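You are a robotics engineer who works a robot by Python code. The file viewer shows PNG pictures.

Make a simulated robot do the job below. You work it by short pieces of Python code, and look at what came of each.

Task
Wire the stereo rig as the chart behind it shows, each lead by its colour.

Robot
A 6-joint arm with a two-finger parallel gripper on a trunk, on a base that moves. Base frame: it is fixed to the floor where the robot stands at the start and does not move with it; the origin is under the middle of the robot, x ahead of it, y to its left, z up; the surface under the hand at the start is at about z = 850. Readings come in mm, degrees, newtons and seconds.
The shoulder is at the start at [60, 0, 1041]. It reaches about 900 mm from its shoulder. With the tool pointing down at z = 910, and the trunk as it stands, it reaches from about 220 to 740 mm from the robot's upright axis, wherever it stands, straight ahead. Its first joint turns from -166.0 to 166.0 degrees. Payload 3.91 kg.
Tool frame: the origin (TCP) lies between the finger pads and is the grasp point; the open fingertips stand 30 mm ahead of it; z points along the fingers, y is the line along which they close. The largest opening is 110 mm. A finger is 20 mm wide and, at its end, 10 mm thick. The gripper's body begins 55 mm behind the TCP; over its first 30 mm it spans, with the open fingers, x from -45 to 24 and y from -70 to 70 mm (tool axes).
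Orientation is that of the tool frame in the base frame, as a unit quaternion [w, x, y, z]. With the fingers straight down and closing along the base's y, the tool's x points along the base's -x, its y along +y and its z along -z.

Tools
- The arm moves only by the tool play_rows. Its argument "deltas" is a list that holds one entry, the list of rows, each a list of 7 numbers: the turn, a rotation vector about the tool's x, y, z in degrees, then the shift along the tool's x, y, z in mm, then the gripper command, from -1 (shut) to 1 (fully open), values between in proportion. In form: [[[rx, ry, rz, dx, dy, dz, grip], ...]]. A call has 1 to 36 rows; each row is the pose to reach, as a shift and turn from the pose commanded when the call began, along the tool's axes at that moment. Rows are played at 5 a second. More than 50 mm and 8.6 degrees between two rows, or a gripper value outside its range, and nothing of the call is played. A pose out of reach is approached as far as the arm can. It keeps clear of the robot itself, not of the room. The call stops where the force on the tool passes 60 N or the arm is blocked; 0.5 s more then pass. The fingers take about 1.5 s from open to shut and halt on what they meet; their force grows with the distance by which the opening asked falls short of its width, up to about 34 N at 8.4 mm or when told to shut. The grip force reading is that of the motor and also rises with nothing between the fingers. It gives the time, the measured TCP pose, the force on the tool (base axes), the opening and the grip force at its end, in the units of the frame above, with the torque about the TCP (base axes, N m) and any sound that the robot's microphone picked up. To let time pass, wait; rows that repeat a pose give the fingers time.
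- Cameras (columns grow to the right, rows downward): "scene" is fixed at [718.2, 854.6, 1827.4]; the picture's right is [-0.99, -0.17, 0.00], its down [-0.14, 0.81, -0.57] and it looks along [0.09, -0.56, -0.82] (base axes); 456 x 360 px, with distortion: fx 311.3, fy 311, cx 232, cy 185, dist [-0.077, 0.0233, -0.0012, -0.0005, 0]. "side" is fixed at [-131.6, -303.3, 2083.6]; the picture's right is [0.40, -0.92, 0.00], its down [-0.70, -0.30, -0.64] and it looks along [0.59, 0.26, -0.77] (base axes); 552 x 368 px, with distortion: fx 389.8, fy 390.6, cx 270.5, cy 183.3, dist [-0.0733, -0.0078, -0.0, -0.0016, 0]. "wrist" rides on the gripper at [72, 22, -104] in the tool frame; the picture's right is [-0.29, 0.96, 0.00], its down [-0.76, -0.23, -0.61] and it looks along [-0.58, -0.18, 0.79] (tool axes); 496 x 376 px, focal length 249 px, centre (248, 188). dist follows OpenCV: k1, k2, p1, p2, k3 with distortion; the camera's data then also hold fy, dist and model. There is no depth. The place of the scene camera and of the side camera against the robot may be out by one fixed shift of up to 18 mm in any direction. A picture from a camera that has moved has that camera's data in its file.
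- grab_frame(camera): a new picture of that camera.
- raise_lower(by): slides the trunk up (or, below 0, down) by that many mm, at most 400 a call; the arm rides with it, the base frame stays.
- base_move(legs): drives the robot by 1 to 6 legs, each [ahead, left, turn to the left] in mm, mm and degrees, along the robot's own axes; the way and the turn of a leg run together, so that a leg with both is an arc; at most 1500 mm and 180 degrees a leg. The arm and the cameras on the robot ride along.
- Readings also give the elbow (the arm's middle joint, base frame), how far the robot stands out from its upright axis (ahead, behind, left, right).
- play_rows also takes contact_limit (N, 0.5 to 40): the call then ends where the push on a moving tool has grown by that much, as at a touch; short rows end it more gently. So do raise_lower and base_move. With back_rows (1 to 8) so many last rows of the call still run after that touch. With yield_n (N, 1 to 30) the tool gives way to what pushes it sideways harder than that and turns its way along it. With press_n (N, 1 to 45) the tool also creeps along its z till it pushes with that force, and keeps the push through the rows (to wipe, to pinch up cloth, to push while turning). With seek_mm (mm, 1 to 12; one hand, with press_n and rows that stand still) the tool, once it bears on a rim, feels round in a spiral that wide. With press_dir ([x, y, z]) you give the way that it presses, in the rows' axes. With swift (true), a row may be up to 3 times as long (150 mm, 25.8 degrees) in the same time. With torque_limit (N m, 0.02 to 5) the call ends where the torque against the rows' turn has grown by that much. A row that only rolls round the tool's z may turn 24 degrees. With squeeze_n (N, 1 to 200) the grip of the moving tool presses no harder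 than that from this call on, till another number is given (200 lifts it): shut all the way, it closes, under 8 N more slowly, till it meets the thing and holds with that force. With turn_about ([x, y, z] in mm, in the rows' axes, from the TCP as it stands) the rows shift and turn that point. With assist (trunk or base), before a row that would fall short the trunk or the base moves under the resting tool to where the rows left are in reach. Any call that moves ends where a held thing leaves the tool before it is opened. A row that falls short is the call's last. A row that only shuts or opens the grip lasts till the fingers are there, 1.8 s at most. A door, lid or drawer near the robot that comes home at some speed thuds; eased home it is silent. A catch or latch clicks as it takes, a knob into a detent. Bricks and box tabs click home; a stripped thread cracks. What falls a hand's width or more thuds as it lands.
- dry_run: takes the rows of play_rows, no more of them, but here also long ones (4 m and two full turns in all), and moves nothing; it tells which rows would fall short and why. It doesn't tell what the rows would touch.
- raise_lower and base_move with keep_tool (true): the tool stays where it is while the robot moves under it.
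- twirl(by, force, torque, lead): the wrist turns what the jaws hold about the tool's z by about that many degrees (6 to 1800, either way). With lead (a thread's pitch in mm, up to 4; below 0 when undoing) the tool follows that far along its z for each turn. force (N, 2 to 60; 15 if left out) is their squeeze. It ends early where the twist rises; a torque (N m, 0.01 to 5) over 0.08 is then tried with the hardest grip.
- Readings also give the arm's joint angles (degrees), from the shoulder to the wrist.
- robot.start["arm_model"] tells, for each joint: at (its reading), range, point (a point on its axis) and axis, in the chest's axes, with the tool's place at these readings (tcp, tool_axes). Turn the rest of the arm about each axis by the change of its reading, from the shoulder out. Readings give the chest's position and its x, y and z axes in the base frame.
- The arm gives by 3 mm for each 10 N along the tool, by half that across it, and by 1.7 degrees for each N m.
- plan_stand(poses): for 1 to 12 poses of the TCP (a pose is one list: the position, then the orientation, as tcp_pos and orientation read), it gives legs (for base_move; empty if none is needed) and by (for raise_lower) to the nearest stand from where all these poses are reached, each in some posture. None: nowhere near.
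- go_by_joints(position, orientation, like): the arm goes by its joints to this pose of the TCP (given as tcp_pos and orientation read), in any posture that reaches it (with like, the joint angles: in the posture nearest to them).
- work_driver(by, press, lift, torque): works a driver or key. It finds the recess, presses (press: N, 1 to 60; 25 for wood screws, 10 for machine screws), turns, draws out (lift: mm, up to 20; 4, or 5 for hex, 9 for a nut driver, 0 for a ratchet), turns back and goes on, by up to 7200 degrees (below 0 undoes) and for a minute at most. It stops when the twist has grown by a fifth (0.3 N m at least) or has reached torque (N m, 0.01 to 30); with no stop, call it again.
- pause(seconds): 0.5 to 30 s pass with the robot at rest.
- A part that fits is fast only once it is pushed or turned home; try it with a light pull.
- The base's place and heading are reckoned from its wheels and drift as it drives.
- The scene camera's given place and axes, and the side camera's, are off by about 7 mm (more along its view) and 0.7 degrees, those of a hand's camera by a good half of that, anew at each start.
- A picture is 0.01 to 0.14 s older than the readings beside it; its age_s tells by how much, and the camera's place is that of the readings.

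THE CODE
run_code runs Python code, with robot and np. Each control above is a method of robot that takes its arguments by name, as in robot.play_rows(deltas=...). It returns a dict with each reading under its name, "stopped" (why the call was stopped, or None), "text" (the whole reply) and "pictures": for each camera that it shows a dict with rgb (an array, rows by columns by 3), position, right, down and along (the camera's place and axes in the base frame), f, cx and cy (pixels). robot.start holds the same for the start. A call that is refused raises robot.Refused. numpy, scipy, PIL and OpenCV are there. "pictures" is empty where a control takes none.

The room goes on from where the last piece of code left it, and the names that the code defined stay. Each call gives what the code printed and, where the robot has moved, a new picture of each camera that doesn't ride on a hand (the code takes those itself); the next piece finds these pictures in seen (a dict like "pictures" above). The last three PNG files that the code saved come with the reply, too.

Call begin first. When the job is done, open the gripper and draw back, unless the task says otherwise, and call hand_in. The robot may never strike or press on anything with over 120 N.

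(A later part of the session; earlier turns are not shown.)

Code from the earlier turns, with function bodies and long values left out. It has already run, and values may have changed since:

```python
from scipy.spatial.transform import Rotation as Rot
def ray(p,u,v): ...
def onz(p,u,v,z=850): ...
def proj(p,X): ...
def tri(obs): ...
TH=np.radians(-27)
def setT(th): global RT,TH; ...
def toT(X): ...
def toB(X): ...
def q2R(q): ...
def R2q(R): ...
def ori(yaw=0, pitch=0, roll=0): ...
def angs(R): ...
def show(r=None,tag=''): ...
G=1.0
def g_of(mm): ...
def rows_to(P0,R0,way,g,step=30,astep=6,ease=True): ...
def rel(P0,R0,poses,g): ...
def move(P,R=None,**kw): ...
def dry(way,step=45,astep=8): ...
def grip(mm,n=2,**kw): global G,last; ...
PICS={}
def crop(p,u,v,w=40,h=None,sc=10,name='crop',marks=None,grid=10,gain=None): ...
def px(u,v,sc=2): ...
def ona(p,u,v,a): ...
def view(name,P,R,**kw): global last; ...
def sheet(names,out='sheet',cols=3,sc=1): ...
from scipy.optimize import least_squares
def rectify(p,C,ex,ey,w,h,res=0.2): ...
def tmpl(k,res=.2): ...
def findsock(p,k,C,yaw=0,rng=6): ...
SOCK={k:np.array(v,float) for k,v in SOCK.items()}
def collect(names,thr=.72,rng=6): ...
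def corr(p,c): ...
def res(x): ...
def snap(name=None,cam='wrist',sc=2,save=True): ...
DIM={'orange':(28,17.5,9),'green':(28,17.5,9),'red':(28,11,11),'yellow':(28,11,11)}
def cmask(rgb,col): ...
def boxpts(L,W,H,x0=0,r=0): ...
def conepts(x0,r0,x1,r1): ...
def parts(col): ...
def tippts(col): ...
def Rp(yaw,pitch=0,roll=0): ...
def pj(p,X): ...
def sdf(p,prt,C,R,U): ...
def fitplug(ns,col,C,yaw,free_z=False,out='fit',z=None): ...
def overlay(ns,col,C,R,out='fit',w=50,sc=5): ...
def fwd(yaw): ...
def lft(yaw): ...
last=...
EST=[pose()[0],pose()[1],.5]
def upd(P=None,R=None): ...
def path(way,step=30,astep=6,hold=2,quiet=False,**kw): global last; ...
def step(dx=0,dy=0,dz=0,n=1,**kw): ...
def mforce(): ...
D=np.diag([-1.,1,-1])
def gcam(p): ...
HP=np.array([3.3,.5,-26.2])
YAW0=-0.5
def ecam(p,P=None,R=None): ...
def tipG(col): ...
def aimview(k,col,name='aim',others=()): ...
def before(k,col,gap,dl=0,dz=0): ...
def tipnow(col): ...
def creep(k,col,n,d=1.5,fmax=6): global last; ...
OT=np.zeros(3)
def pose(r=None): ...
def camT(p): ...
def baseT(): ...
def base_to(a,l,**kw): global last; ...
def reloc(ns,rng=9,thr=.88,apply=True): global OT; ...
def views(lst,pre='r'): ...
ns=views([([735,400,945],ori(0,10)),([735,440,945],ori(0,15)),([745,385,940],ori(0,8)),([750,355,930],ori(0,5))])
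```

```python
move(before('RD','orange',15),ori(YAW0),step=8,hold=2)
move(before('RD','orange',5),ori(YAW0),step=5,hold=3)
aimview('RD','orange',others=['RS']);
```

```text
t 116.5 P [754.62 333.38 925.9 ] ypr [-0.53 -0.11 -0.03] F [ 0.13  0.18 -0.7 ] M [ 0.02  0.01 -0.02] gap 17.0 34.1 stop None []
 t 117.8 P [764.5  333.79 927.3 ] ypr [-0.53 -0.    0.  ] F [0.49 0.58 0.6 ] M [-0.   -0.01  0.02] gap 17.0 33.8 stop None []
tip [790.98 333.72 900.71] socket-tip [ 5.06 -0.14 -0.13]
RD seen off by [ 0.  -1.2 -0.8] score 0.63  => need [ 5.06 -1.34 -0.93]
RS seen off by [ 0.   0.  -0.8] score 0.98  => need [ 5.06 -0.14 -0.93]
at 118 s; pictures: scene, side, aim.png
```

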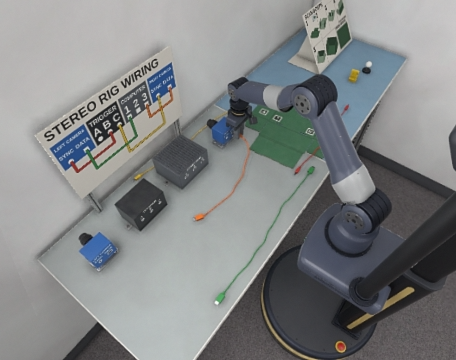

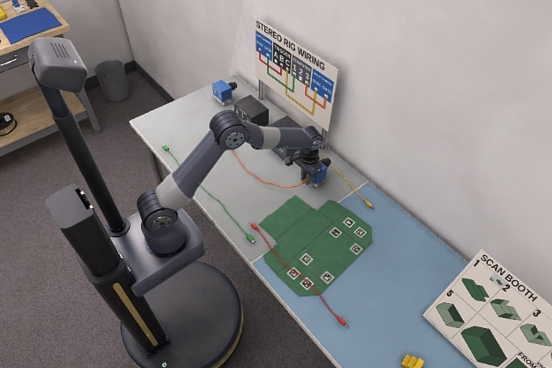

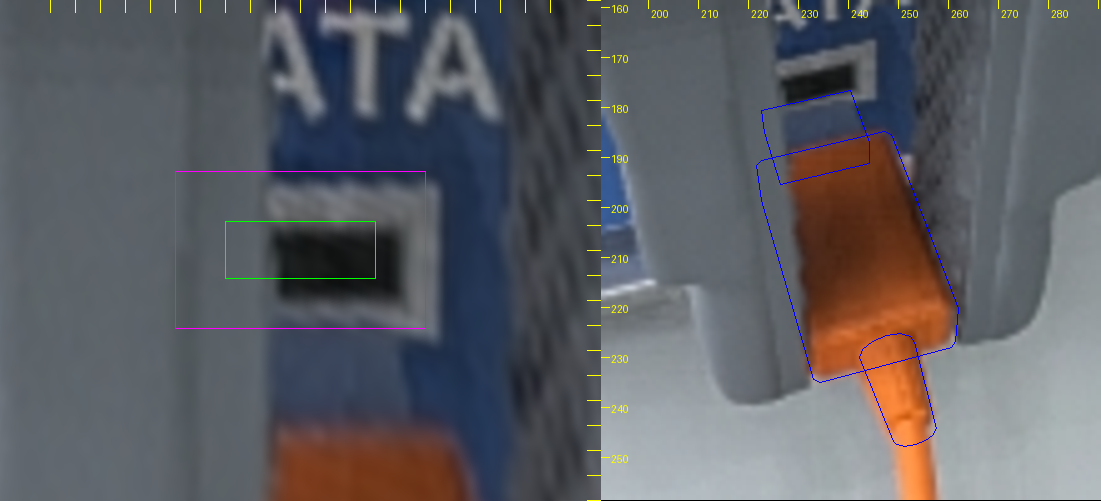

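```python
step(dx=2,dy=-1.1,dz=-.9)
creep('RD','orange',8,fmax=6)
aimview('RD','orange',others=['RS']);
```

```text
t 118.5 P [767.68 332.16 926.8 ] ypr [-0.53 -0.    0.  ] F [0.18 0.09 0.2 ] M [0.01 0.   0.02] gap 17.0 34.2 stop None []
cmd depth -1.1 meas [-0.52 -2.41 -0.08] F [-0.36 -0.28 -0.43] M [-0.01  0.   -0.04] ypr [-0.53 -0.    0.  ] []
cmd depth 0.6 meas [ 1.25 -1.15 -1.03] F [-0.01  0.38 -0.19] M [-0.    0.01 -0.01] ypr [-0.53 -0.11 -0.03] []
cmd depth 2.1 meas [ 1.83 -0.75 -0.83] F [-1.38 -0.34 -0.66] M [-0.01  0.05  0.01] ypr [-0.53 -0.11 -0.03] []
cmd depth 3.6 meas [ 2.37 -1.6  -2.23] F [-2.73  0.16  1.18] M [-0.01  0.04  0.02] ypr [-0.53 -0.11 -0.03] []
cmd depth 5.1 meas [ 2.68 -1.13 -0.02] F [-5.39  0.17  2.87] M [-0.01  0.12  0.03] ypr [-0.53 -0.31 -0.19] []
tip [801.01 332.13 899.86] socket-tip [-4.97  1.45  0.72]
RD seen off by [ 0.  -0.4  2. ] score 0.26  => need [-4.97  1.05  2.72]
RS seen off by [ 0.  -0.4  2.2] score 0.96  => need [-4.97  1.05  2.92]
at 123 s; pictures: scene, side, aim.png
```

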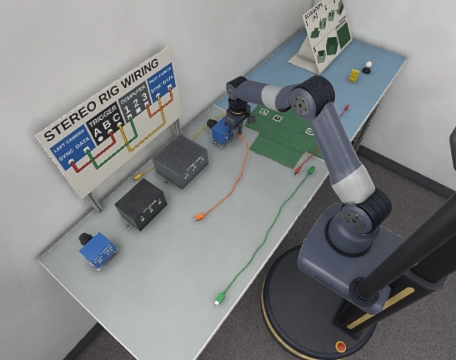

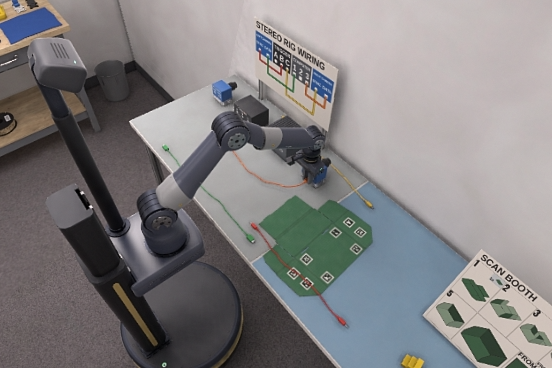

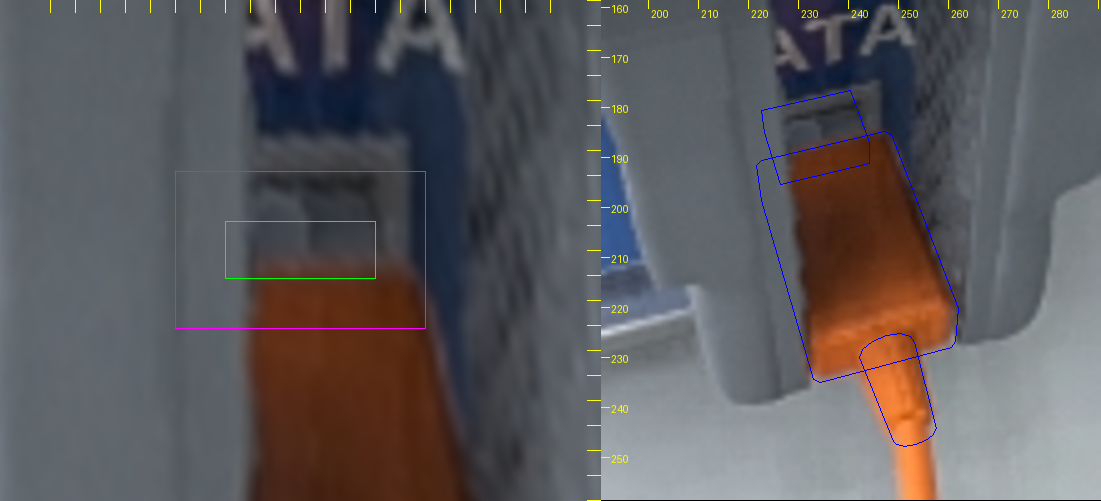

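```python
def nudge(k,col,d,hold=4):
    global last
    P=EST[0]+np.array(d,float);R=EST[1]
    last=robot.play_rows(deltas=[rel(EST[0],EST[1],[(P,R)]*hold,G)]);EST[0]=P
    F=mforce()
    print('cmd',EST[0]+R@D@tipG(col)-SOCK[k],'meas',tipnow(col)-SOCK[k],'F',F,'M',toT(last['moment']),'ypr',angs(pose()[1]),[l for l in last['text'].split('\n') if 'sound' in l or 'click' in l or 'heard' in l or 'stop' in l])
    return F
F=nudge('RD','orange',[0,0,.8])
for i in range(6):
    F=nudge('RD','orange',[1.2,np.clip(F[1]*.12,-.5,.5),np.clip(F[2]*.25,-.7,.7)])
    if F[0]<-12:break
aimview('RD','orange',others=['RS']);
```

```text
cmd [ 5.1  -1.36  0.21] meas [ 2.82 -1.18  0.08] F [-6.07  0.03  0.35] M [0.06 0.1  0.  ] ypr [-0.53 -0.31 -0.19] []
cmd [ 6.3  -1.36  0.3 ] meas [ 2.82 -1.18  0.08] F [-6.52  0.19  0.8 ] M [-0.01  0.14 -0.01] ypr [-0.53 -0.31 -0.19] []
cmd [ 7.5  -1.33  0.5 ] meas [ 4.85 -1.97 -0.99] F [-7.53  0.69  0.56] M [0.03 0.17 0.01] ypr [-0.64 -0.47  0.  ] []
cmd [ 8.7  -1.25  0.64] meas [ 5.24 -1.98 -0.94] F [-9.09  1.22  0.63] M [0.02 0.21 0.02] ypr [-0.64 -0.58 -0.03] []
cmd [ 9.9  -1.11  0.79] meas [ 5.77 -0.74  0.11] F [-10.61  -0.24   0.7 ] M [-0.02  0.28 -0.03] ypr [-0.75 -0.7  -0.05] []
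cmd [11.1  -1.13  0.97] meas [ 6.15 -0.63  0.1 ] F [-11.82  -1.51  -1.34] M [-0.01  0.33 -0.04] ypr [-0.75 -0.92 -0.11] []
cmd [12.3  -1.32  0.63] meas [ 7.88 -2.03 -0.19] F [-9.23 -0.35 -2.39] M [-0.01  0.23 -0.02] ypr [-0.75 -0.7  -0.05] ['heard: snap']
tip [808.03 332.14 900.91] socket-tip [-12.     1.44  -0.33]
RD seen off by [ 0. -1. -4.] score 0.08  => need [-12.     0.44  -4.33]
RS seen off by [ 0.  -0.8  4. ] score 0.72  => need [-12.     0.64   3.67]
at 129 s; pictures: scene, side, aim.png
```

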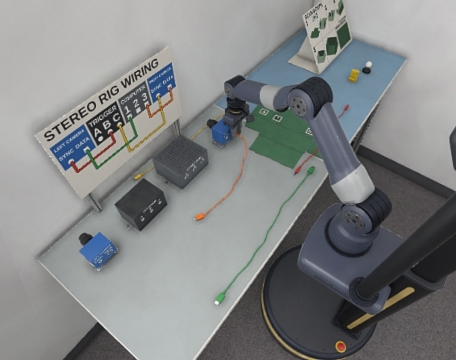

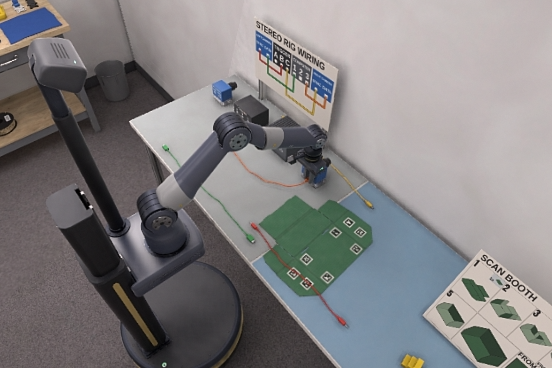

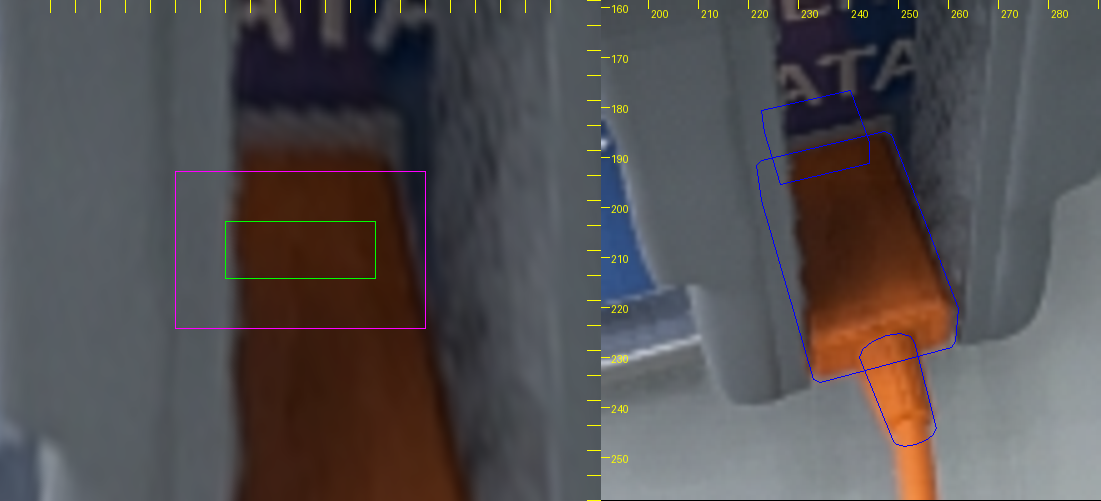

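```python
for i in range(4):
    F=nudge('RD','orange',[1.2,np.clip(F[1]*.12,-.5,.5),np.clip(F[2]*.2,-.7,.7)])
    if F[0]<-16:break
print('pull')
for i in range(9):
    F=nudge('RD','orange',[-1.5 if F[0]<-3 else -.7,np.clip(F[1]*.12,-.5,.5),np.clip(F[2]*.2,-.7,.7)])
    if F[0]>2:break
aimview('RD','orange',others=['RS']);
```

```text
cmd [13.5  -1.36  0.16] meas [ 9.52 -1.6  -1.81] F [-11.17   1.17   0.72] M [0.03 0.27 0.04] ypr [-0.53 -0.72  0.06] []
cmd [14.7  -1.22  0.3 ] meas [ 9.47 -1.51 -1.81] F [-11.25   0.34   0.36] M [0.05 0.28 0.01] ypr [-0.53 -0.72  0.06] []
cmd [15.9  -1.17  0.37] meas [ 9.55 -1.62 -1.76] F [-15.14   0.13   1.32] M [0.01 0.3  0.03] ypr [-0.64 -0.83  0.03] []
cmd [17.1  -1.16  0.64] meas [ 9.53 -1.65 -1.81] F [-18.73   0.93   0.26] M [0.05 0.42 0.03] ypr [-0.53 -1.17 -0.05] []
pull
cmd [15.6  -1.05  0.69] meas [ 9.6  -1.58 -1.8 ] F [-15.8   -0.17  -0.88] M [0.03 0.36 0.04] ypr [-0.53 -0.92 -0.11] []
cmd [14.1  -1.07  0.51] meas [ 9.58 -1.72 -1.83] F [-11.13  -0.25  -1.66] M [-0.    0.31  0.  ] ypr [-0.64 -0.78 -0.19] []
cmd [12.6  -1.1   0.18] meas [ 9.6  -1.69 -1.78] F [-7.89 -0.56 -0.14] M [-0.05  0.19 -0.01] ypr [-0.75 -0.45 -0.11] []
cmd [11.1  -1.17  0.15] meas [ 9.63 -1.66 -1.72] F [-4.89 -1.5  -0.52] M [-0.04  0.1   0.01] ypr [-0.75 -0.08 -0.14] []
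cmd [ 9.6  -1.35  0.05] meas [ 9.56 -1.66 -1.75] F [-2.06 -2.12 -0.92] M [-0.05  0.08 -0.03] ypr [-0.75  0.05 -0.22] []
cmd [ 8.9  -1.6  -0.14] meas [ 9.61 -1.64 -1.7 ] F [ 0.86 -0.99 -0.38] M [-0.06  0.   -0.04] ypr [-0.75  0.17 -0.2 ] []
cmd [ 8.2  -1.72 -0.21] meas [ 9.6  -1.61 -1.76] F [ 4.06 -0.33 -0.95] M [-0.01 -0.09 -0.07] ypr [-0.53  0.25 -0.06] []
tip [804.37 331.83 900.49] socket-tip [-8.33  1.75  0.08]
RD seen off by [ 0.  -1.4 -1.2] score 0.14  => need [-8.33  0.35 -1.12]
RS seen off by [ 0.  -0.2 -1. ] score 0.98  => need [-8.33  1.55 -0.92]
at 139 s; pictures: scene, side, aim.png
```

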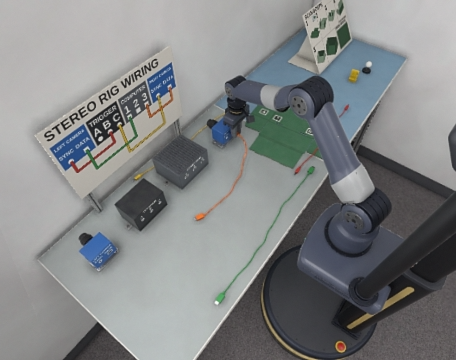

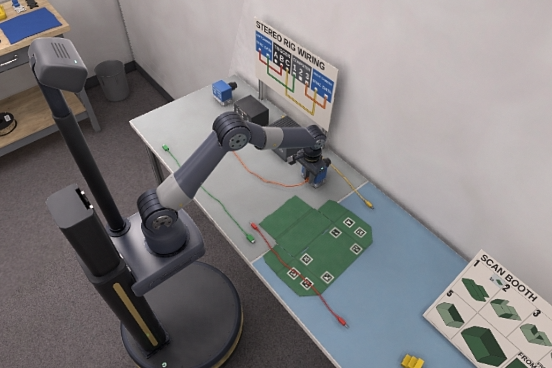

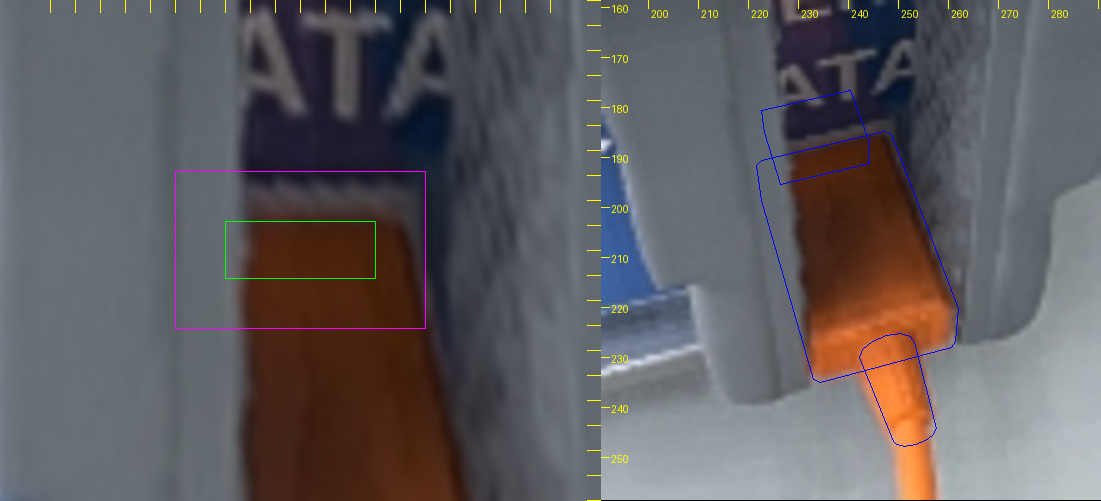

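```python
nudge('RD','orange',[2.2,0,0])
grip(28)
upd();step(dx=-2,dz=35,n=4)
grip(45)
move([735,345,950],ori(0,15));snap('a8')
print(toT(onz(seen['scene'],200,216)))
path([([680,450,980],ori(20)),([660,680,945],ori(80))]);snap('b1')
```

```text
cmd [10.4  -1.72 -0.21] meas [ 9.53 -1.6  -1.83] F [-2.6  -0.3  -0.22] M [0.01 0.06 0.  ] ypr [-0.64 -0.11 -0.03] []
grip t 140.9 P [780.97 331.83 925.2 ] ypr [-0.64 -0.11 -0.03] F [ 0.4  -0.13 -0.7 ] M [ 0.02 -0.02  0.03] gap 27.8 0.0 stop None []
 t 142.2 P [776.72 331.81 961.8 ] ypr [-0.64 -0.11 -0.03] F [-0.49 -0.14 -0.3 ] M [0.02 0.01 0.  ] gap 27.8 0.1 stop None []
grip t 143.6 P [778.15 331.64 961.4 ] ypr [-0.64 -0.22 -0.05] F [-0.18  0.13 -0.6 ] M [-0.01 -0.    0.  ] gap 44.7 0.1 stop None []
 t 145.0 P [734.07 343.59 950.8 ] ypr [ 0.2  15.1   0.04] F [-0.05  0.09 -0.9 ] M [ 0.04 -0.04  0.  ] gap 44.7 0.1 stop None []
[666.81 721.02 850.  ]
 t 149.2 P [658.52 678.78 947.1 ] ypr [80.24 -0.1  -0.2 ] F [ 0.23 -0.45 -0.3 ] M [ 0.04 -0.   -0.01] gap 44.7 0.1 stop None []
at 149 s; pictures: scene, side, a8.png, b1.png
```

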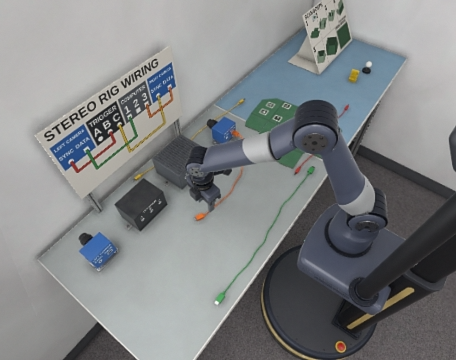

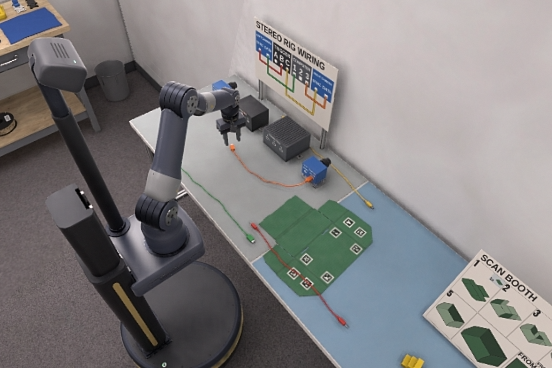

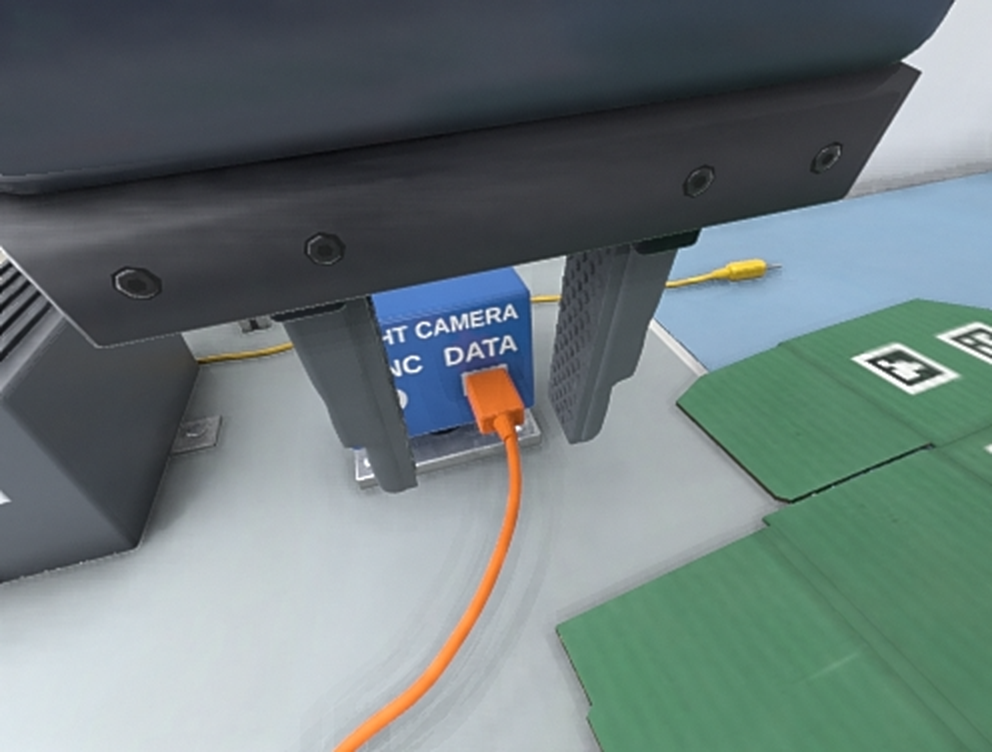

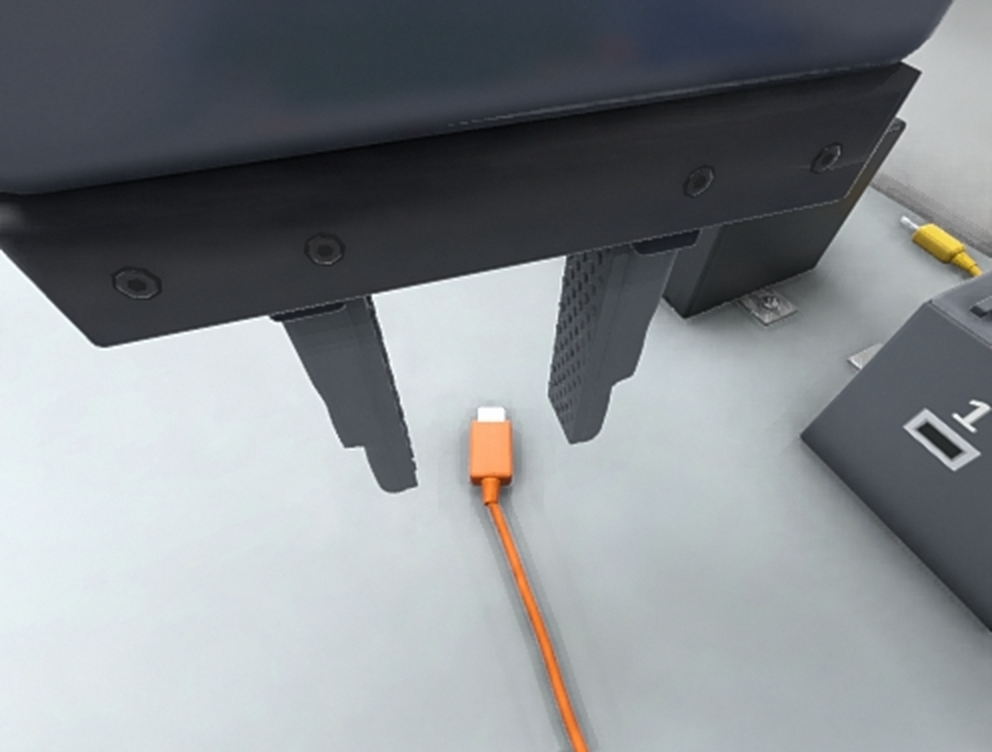

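```python
def hover(col,n,uv,yaw0,zt=850,back=4,gap=32,zh=52):
    p=PICS[n];H=DIM[col][2];C0=onz(p,*px(*uv),zt+H*.7)
    C,yw=fitplug([n],col,[C0[0],C0[1],zt+H/2],yaw0,out=None)
    T=C-fwd(yw)*back;T[2]=zt+zh
    move(T,ori(yw),hold=3,step=20)
    PICS['h']=ecam(snap('h'))
    C,yw=fitplug(['h'],col,C,yw,out='fit0')
    return C,yw
def take(col,C,yw,zt=850,back=4,gap=32,up=1.2):
    global HP
    H=DIM[col][2]
    if abs(last['finger_gap']-gap)>2: grip(gap)
    T=C-fwd(yw)*back;T[2]=zt+36
    move(T,ori(yw),step=10)
    step(dz=-10,n=10,contact_limit=3)
    z0=pose()[0][2]
    PICS['g']=gcam(snap('last',save=False))
    Cg,yg=fitplug(['g'],col,[back,0,-30+H/2],0,out='fit0')
    step(dz=up)
    return Cg,yg
def shut(col,Cg,up=1.2):
    global HP
    grip(0,n=3)
    HP=np.array([Cg[0],.5,Cg[2]-up+.5])
    PICS['g']=gcam(snap('held'));overlay(['g'],col,HP,np.eye(3),'fit');print('HP',HP)
C,yw=hover('orange','b1',(491,452),68)
Cg,yg=take('orange',C,yw)
if abs(Cg[1])<3 and abs(yg)<5: shut('orange',Cg)
```

```text
plug [670.85 703.24 854.5 ] yaw 63.7 rms 0.137
 t 150.5 P [668.64 699.28 901.1 ] ypr [63.99 -0.04  0.25] F [-0.09 -0.72  0.5 ] M [0. 0. 0.] gap 44.7 0.1 stop None []
plug [670.94 703.12 854.5 ] yaw 63.7 rms 0.107
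grip t 151.3 P [667.82 701.1  900.2 ] ypr [63.99 -0.25  0.33] F [ 0.   -0.22  0.  ] M [0.01 0.03 0.01] gap 32.0 0.1 stop None []
 t 152.4 P [668.31 701.02 885.8 ] ypr [63.63 -0.04 -0.11] F [ 0.31  0.94 -0.3 ] M [ 0.02 -0.04 -0.01] gap 32.0 0.0 stop None []
 t 154.4 P [670.02 699.42 881.2 ] ypr [63.63 -0.14 -0.07] F [0.31 0.27 1.  ] M [0.01 0.   0.  ] gap 32.0 0.0 stop stopped in row 8: the force on the tool changed by as much as was asked; the commanded pose now lies on the row's line, as far along as the tool got []
plug [  3.15  -0.14 -25.5 ] yaw -0.1 rms 0.101
 t 155.1 P [669.03 700.49 881.7 ] ypr [63.63 -0.14 -0.07] F [ 0.13  0.63 -0.6 ] M [-0.01 -0.    0.01] gap 32.0 0.1 stop None []
grip t 156.3 P [668.99 700.8  881.9 ] ypr [63.63 -0.25 -0.04] F [-0.17 -0.98  0.4 ] M [ 0.01 -0.    0.01] gap 16.9 33.9 stop None []
HP [  3.15   0.5  -26.2 ]
at 156 s; pictures: scene, side, fit0.png, held.png, fit.png
```

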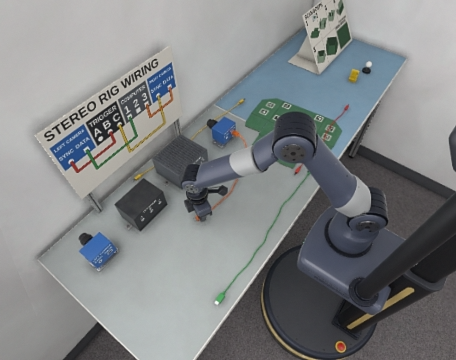

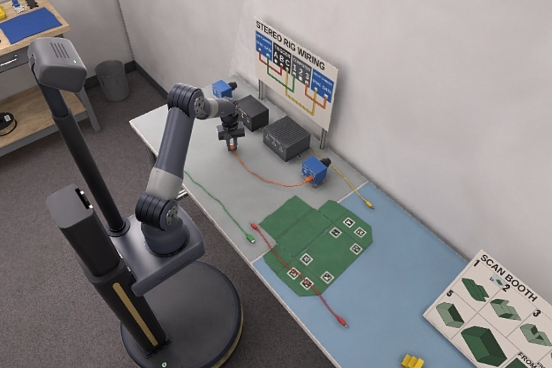

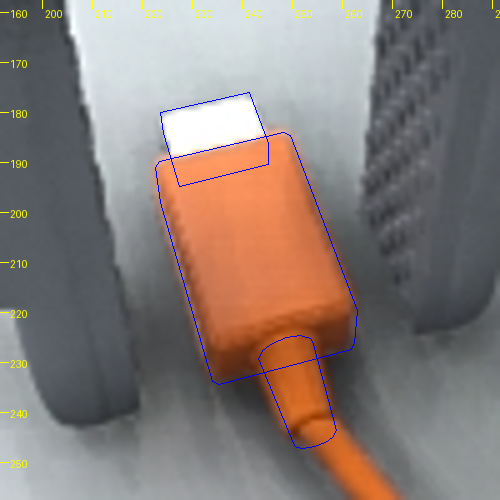

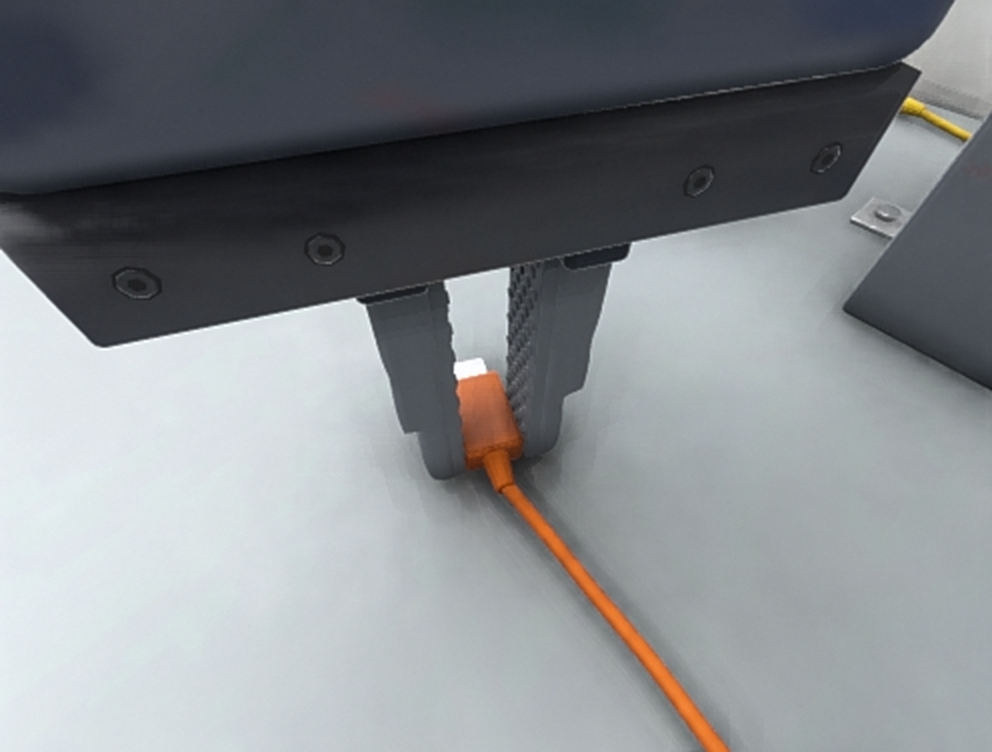

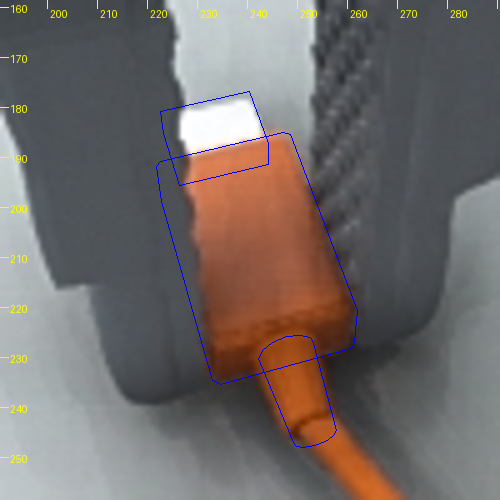

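```python
path([([668,695,905],ori(60)),([660,640,915],ori(25)),([680,565,922],ori(0)),([735,528,926],ori(YAW0))],step=15,astep=5)
move(before('3','orange',15),ori(YAW0),step=8,hold=2)
move(before('3','orange',5),ori(YAW0),step=5,hold=3)
aimview('3','orange',others=['2','1']);snap('last');
```

```text
t 161.4 P [733.52 526.54 925.1 ] ypr [-0.17  0.03 -0.11] F [-0.76 -0.5   0.  ] M [ 0.01 -0.    0.01] gap 16.9 34.4 stop None []
 t 162.6 P [755.76 525.82 926.1 ] ypr [-0.64  0.31  0.19] F [-0.58  0.49 -0.7 ] M [ 0.03 -0.03 -0.02] gap 16.9 33.8 stop None []
 t 163.8 P [765.32 526.42 926.4 ] ypr [-0.64  0.31  0.19] F [-0.67 -0.23 -0.8 ] M [ 0.   -0.02 -0.01] gap 16.9 34.1 stop None []
tip [792.36 526.72 900.38] socket-tip [ 5.15 -0.06 -0.13]
3 seen off by [0.  0.6 1.6] score 0.6  => need [5.15 0.54 1.47]
2 seen off by [0.  0.2 1.4] score 0.94  => need [5.15 0.14 1.27]
1 seen off by [0.  0.4 0.8] score 0.94  => need [5.15 0.34 0.67]
at 164 s; pictures: scene, side, aim.png, last.png
```

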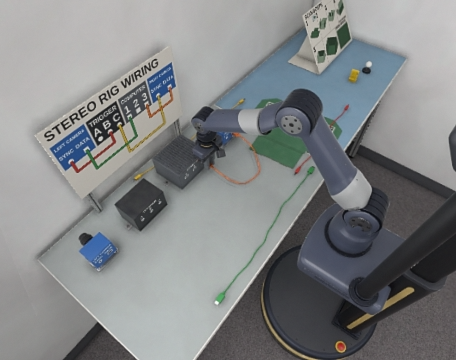

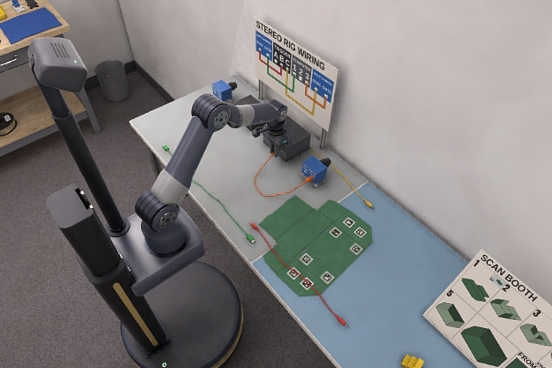

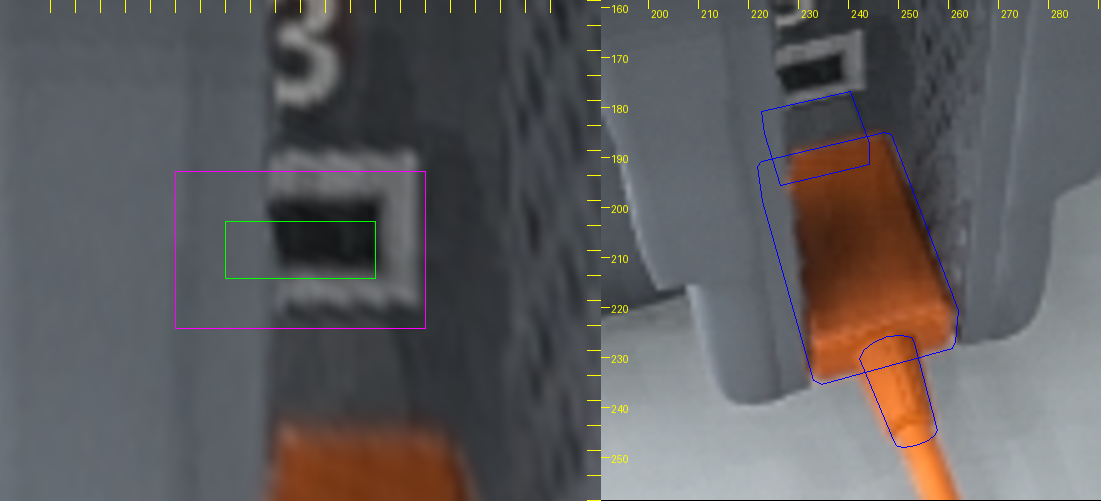

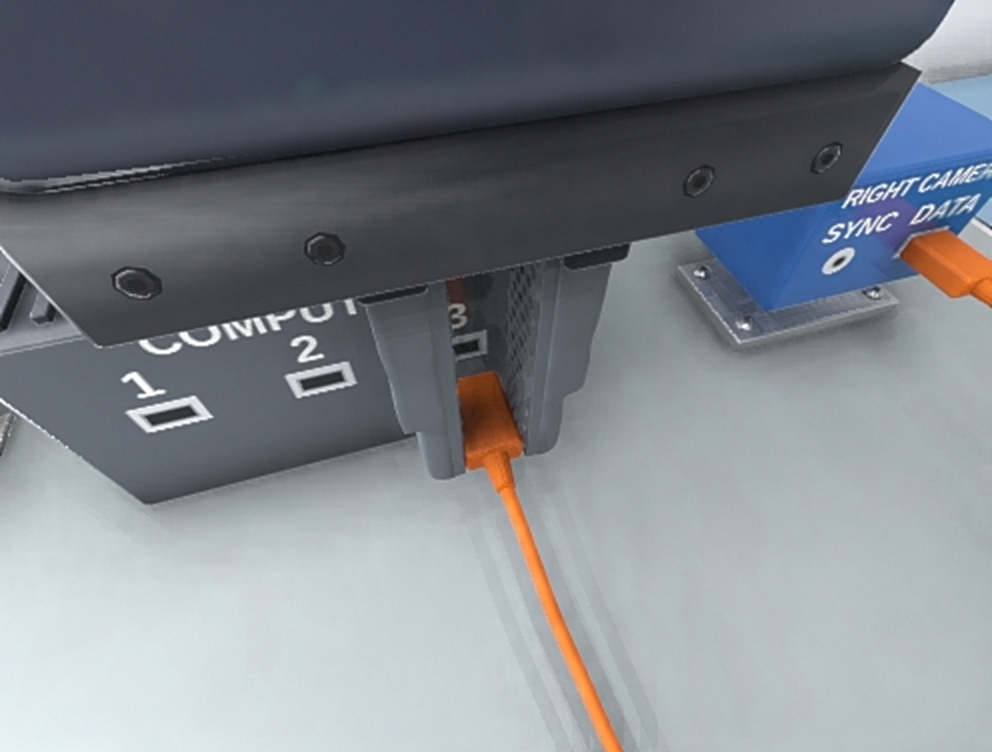

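```python
def insert(k,col,fmax=16,nmax=20,d=1.3,stall=9):
    snapd=False;F=np.zeros(3)
    for i in range(nmax):
        dead=lambda x,t: 0 if abs(x)<t else x
        F=nudge(k,col,[d,-.009*d+np.clip(dead(F[1],.6)*.15,-.6,.6),np.clip(dead(F[2],.6)*.22,-.7,.7)])
        snapd|='heard' in last['text']
        dep=(tipnow(col)-SOCK[k])[0]
        if F[0]<-fmax or last['stopped']: break
        if F[0]<-stall and dep<2 and not snapd: print('on the rim');break
    return snapd
def tug(k,col,f=2):
    F=mforce()
    for i in range(12):
        F=nudge(k,col,[-2 if F[0]<-6 else -.8,np.clip(F[1]*.12,-.5,.5),np.clip(F[2]*.2,-.7,.7)])
        if F[0]>f:break
    ok=F[0]>f
    if ok: nudge(k,col,[2.2,0,0])
    return ok
step(dx=3,dy=.4,dz=.9)
print(insert('3','orange'))
aimview('3','orange');
```

```text
t 164.5 P [769.39 526.57 926.3 ] ypr [-0.64  0.31  0.19] F [ 0.27 -0.76 -0.2 ] M [ 0.   -0.01 -0.01] gap 16.9 33.9 stop None []
cmd [-0.83  0.37  0.68] meas [-1.87  0.75  1.49] F [ 0.03 -0.35 -0.11] M [-0.02 -0.01  0.02] ypr [-0.64  0.31  0.19] []
cmd [0.47 0.36 0.68] meas [1.08 2.02 0.79] F [ 0.06  0.46 -0.56] M [0.04 0.01 0.  ] ypr [-0.64  0.31  0.19] []
cmd [1.77 0.35 0.68] meas [0.58 2.77 2.59] F [ 0.13  0.19 -0.16] M [-0.01 -0.    0.  ] ypr [-0.64  0.31  0.19] []
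cmd [3.07 0.34 0.68] meas [ 1.65  0.95 -1.36] F [-2.01 -1.54 -0.76] M [-0.04  0.12 -0.07] ypr [-0.75 -0.03  0.11] []
cmd [4.37 0.1  0.51] meas [ 2.04  0.72 -1.31] F [-4.14 -1.17 -1.35] M [-0.08  0.13 -0.04] ypr [-0.75 -0.14  0.08] []
cmd [ 5.67 -0.09  0.22] meas [ 2.54  0.73 -0.26] F [-4.51 -1.04  0.86] M [-0.02  0.08 -0.01] ypr [-0.75 -0.03  0.11] []
cmd [ 6.97 -0.26  0.41] meas [ 3.69  0.62 -1.07] F [-6.8  -1.97 -0.74] M [-0.06  0.18 -0.06] ypr [-0.86 -0.25  0.06] []
cmd [ 8.27 -0.57  0.24] meas [3.27 0.15 0.42] F [-7.35 -0.78 -0.92] M [-0.04  0.21 -0.08] ypr [-0.86 -0.5   0.11] []
cmd [ 9.57 -0.7   0.04] meas [ 5.02 -1.09  0.02] F [-9.58 -1.3   1.07] M [-0.03  0.25 -0.05] ypr [-0.86 -0.5   0.11] []
cmd [10.87 -0.9   0.28] meas [ 5.55 -1.09 -0.03] F [-10.45  -0.48   1.19] M [-0.06  0.27 -0.05] ypr [-0.75 -0.61  0.09] []
cmd [12.17 -0.92  0.54] meas [8.13 1.12 0.87] F [-9.31 -0.96 -1.24] M [-0.06  0.27  0.  ] ypr [-0.75 -0.61  0.09] []
cmd [13.47 -1.07  0.27] meas [10.65 -0.2  -1.08] F [-9.72 -1.22  0.34] M [-0.01  0.22 -0.03] ypr [-0.75 -0.5   0.11] ['heard: snap']
cmd [14.77 -1.27  0.27] meas [10.77 -0.14 -0.99] F [-12.22   0.26   1.01] M [-0.04  0.27  0.03] ypr [-0.64 -0.53  0.22] []
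cmd [16.07 -1.28  0.49] meas [10.82 -0.16 -1.03] F [-14.95  -1.01   1.77] M [-0.03  0.33 -0.03] ypr [-0.64 -0.61  0.09] []
cmd [17.37 -1.44  0.88] meas [10.78 -0.13 -1.  ] F [-17.01  -0.28   0.22] M [ 0.01  0.38 -0.02] ypr [-0.64 -1.    0.23] []
True
tip [814.35 525.25 900.61] socket-tip [-16.84   1.41  -0.36]
3 seen off by [ 0.  -0.6 -3.4] score 0.17  => need [-16.84   0.81  -3.76]
at 178 s; pictures: scene, side, aim.png
```

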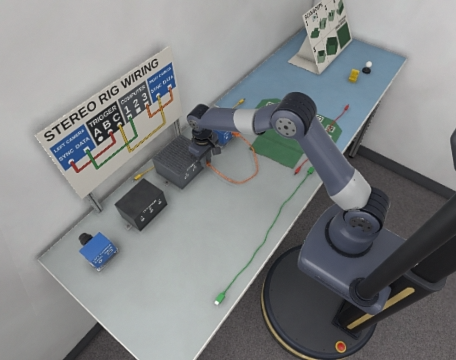

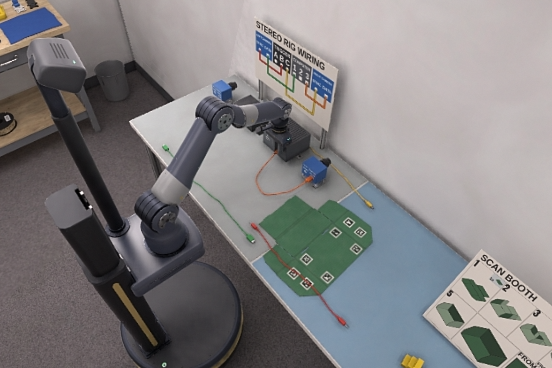

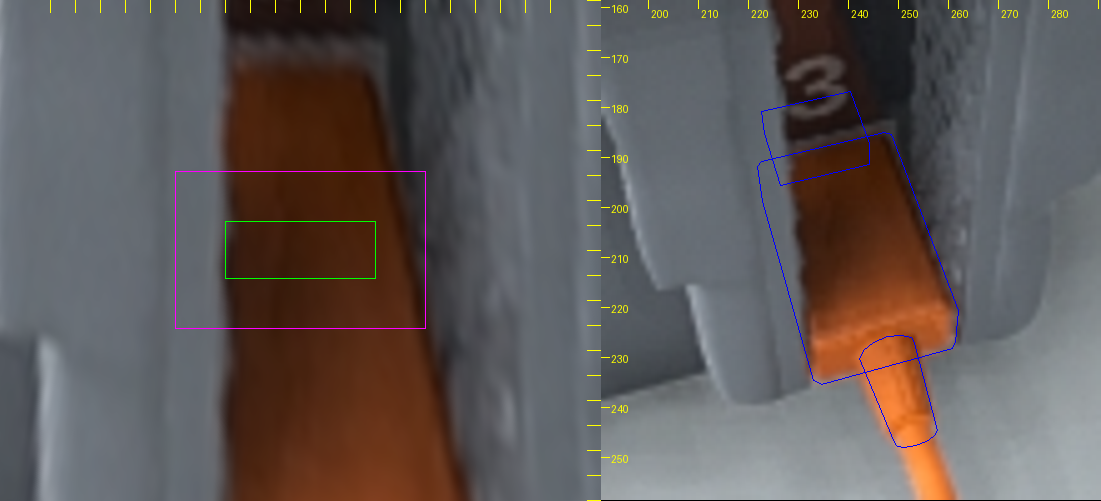

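```python
def letgo(gap=28):
    grip(gap);upd();step(dx=-2,dz=40,n=4)
assert tug('3','orange')
letgo();grip(45)
move([700,520,985],ori(0,15));snap('b2')
move([620,520,1000],ori(0,15))
base_to(150,800)
ns=views([([715,850,950],ori(0,20)),([715,930,950],ori(0,20)),([715,740,950],ori(0,20))])
reloc(ns)
path([([560,850,970],ori(50)),([440,860,945],ori(90))]);snap('g1')
```

```text
cmd [15.37 -1.47  0.92] meas [10.8  -0.06 -0.95] F [-12.68   0.29  -0.79] M [0.02 0.3  0.02] ypr [-0.64 -0.67  0.31] []
cmd [13.37 -1.44  0.76] meas [10.79 -0.21 -0.99] F [-7.03  0.71 -1.64] M [ 0.01  0.22 -0.01] ypr [-0.75 -0.3   0.28] []
cmd [11.37 -1.35  0.44] meas [10.75 -0.19 -0.94] F [-3.87  0.42 -1.82] M [0.01 0.16 0.01] ypr [-0.64 -0.19  0.31] []
cmd [10.57 -1.3   0.07] meas [10.74 -0.28 -1.01] F [-1.29  0.1  -0.65] M [-0.    0.07  0.02] ypr [-0.75  0.08  0.14] []
cmd [ 9.77 -1.29 -0.06] meas [10.74 -0.28 -1.01] F [-0.85 -0.56 -0.82] M [0.01 0.06 0.02] ypr [-0.75  0.08  0.14] []
cmd [ 8.97 -1.36 -0.22] meas [10.76 -0.15 -0.96] F [ 3.32 -0.13 -1.74] M [-0.    0.01  0.  ] ypr [-0.64  0.42  0.22] []
cmd [11.17 -1.36 -0.22] meas [10.73 -0.18 -0.92] F [-3.51  0.97  0.11] M [-0.01  0.09  0.03] ypr [-0.64  0.06  0.25] []
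grip t 185.1 P [783.25 526.88 926.7 ] ypr [-0.64 -0.05  0.22] F [ 0.14 -0.94 -0.1 ] M [0.   0.   0.01] gap 27.9 0.0 stop None []
 t 186.6 P [780.98 525.84 966.1 ] ypr [-0.64 -0.05  0.22] F [ 0.27  0.36 -0.3 ] M [-0.07 -0.    0.  ] gap 27.9 0.1 stop None []
grip t 187.3 P [781.07 526.11 966.2 ] ypr [-0.75 -0.17  0.2 ] F [ 1.16 -0.31 -0.3 ] M [ 0.    0.   -0.01] gap 44.7 0.1 stop None []
 t 188.5 P [699.44 520.57 983.4 ] ypr [ 0.2  15.28 -0.16] F [ 0.32 -0.4   0.  ] M [-0.01 -0.03 -0.02] gap 44.7 0.1 stop None []
 t 190.1 P [ 621.57  520.87 1001.  ] ypr [ 0.2  15.17 -0.18] F [-0.18  0.36 -0.4 ] M [ 0.   -0.01  0.01] gap 44.7 0.0 stop None []
base (array([150.78, 800.72]), np.float64(-0.19505849686764165)) None
 t 192.5 P [ 620.88  848.19 1000.3 ] ypr [ 0.2  15.17 -0.18] F [-0.18 -0.09  0.6 ] M [-0.02 -0.    0.01] gap 44.7 0.0 stop None []
[('r0', '1', 0.95), ('r0', '2', 0.94), ('r0', 'A', 0.98), ('r0', 'LD', 0.94), ('r1', 'B', 0.98), ('r1', 'C', 0.98), ('r1', 'LS', 0.97), ('r2', '1', 0.95), ('r2', '2', 0.95), ('r2', 'A', 0.97), ('r2', 'C', 0.98)]
shift [ 0.07 -5.09  0.23 -0.25] +- [0.44 0.42 0.29 0.07] chi 0.62
 t 203.4 P [440.97 860.57 943.9 ] ypr [89.83 -0.28 -0.23] F [-0.5   0.76  0.3 ] M [-0.01  0.03 -0.01] gap 44.7 0.1 stop None []
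at 203 s; pictures: scene, side, b2.png, g1.png
```

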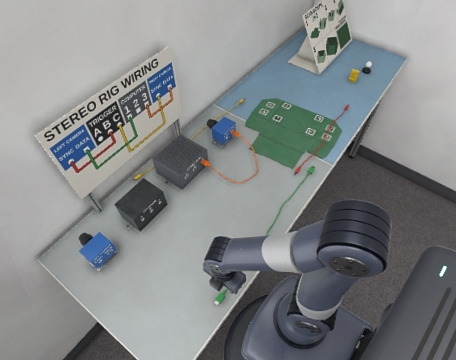

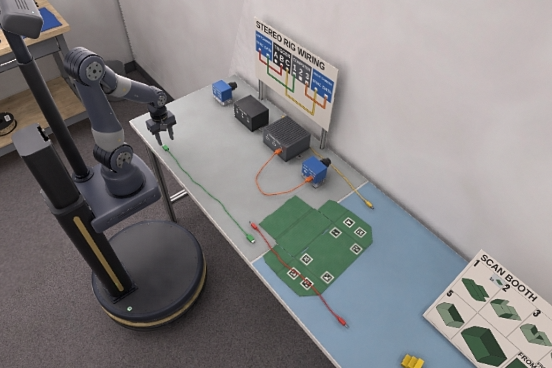

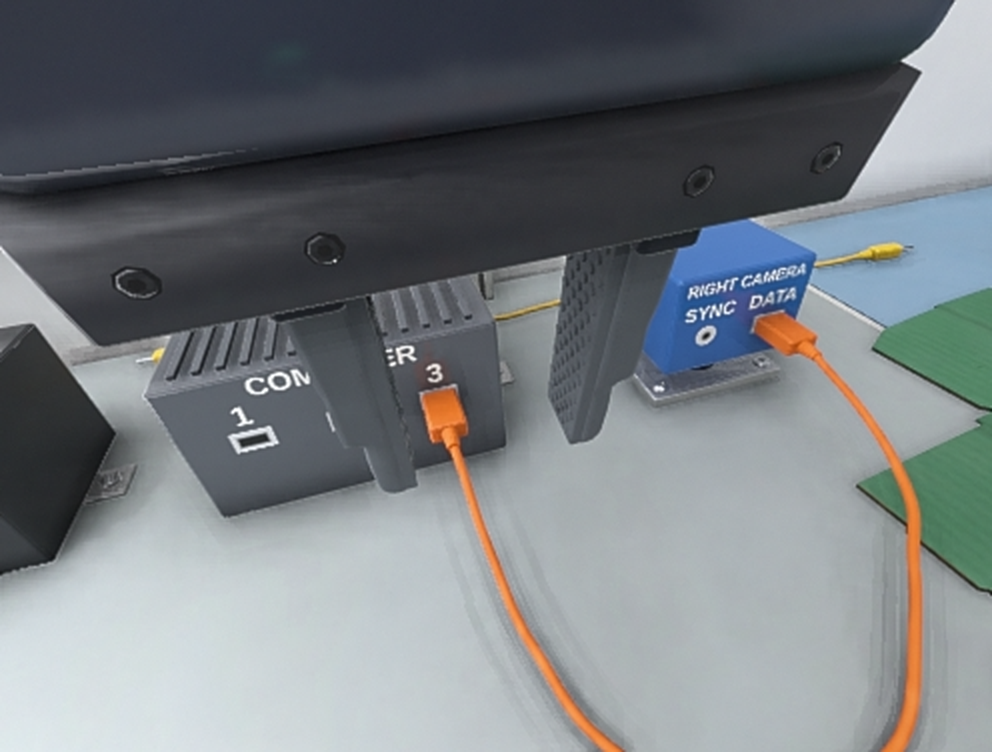

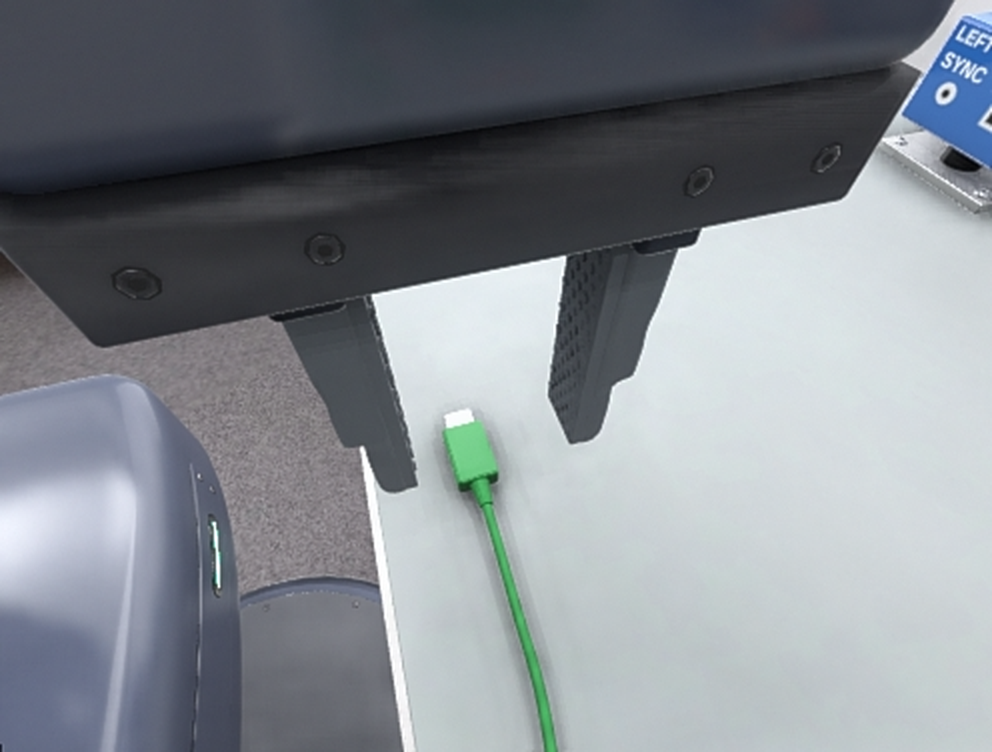

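```python
C,yw=hover('green','g1',(470,455),90)
Cg,yg=take('green',C,yw)
if abs(Cg[1])<3 and abs(yg)<5: shut('green',Cg)
```

```text
plug [438.93 888.5  854.5 ] yaw 90.8 rms 0.159
 t 204.7 P [438.84 884.21 903.2 ] ypr [90.75  0.02  0.26] F [-0.31  0.18 -0.4 ] M [ 0.   -0.01  0.02] gap 44.7 0.1 stop None []
plug [439.26 886.41 854.5 ] yaw 90.7 rms 0.171
grip t 205.8 P [439.07 884.21 903.5 ] ypr [90.75  0.02  0.26] F [-0.31  0.18  0.9 ] M [ 0.01 -0.04  0.02] gap 31.7 0.1 stop None []
 t 206.7 P [440.65 882.88 884.9 ] ypr [90.75 -0.04  0.16] F [ 0.09 -0.4  -1.4 ] M [-0.01 -0.    0.02] gap 31.7 0.1 stop None []
 t 208.8 P [439.7  883.19 880.6 ] ypr [90.91  0.06  0.1 ] F [1.02 0.41 1.2 ] M [ 0.   -0.03  0.01] gap 31.8 0.5 stop stopped in row 8: the force on the tool changed by as much as was asked; the commanded pose now lies on the row's line, as far along as the tool got []
plug [  2.93   0.22 -25.5 ] yaw -0.4 rms 0.266
 t 209.4 P [438.86 882.86 880.2 ] ypr [90.75 -0.04  0.16] F [1.07 0.1  0.4 ] M [-0.02 -0.01  0.01] gap 31.7 0.1 stop None []
grip t 210.6 P [438.35 884.29 881.3 ] ypr [90.75 -0.04  0.16] F [0.09 0.27 0.7 ] M [ 0.03 -0.01 -0.03] gap 16.6 33.7 stop None []
HP [  2.93   0.5  -26.2 ]
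at 211 s; pictures: scene, side, fit0.png, held.png, fit.png
```

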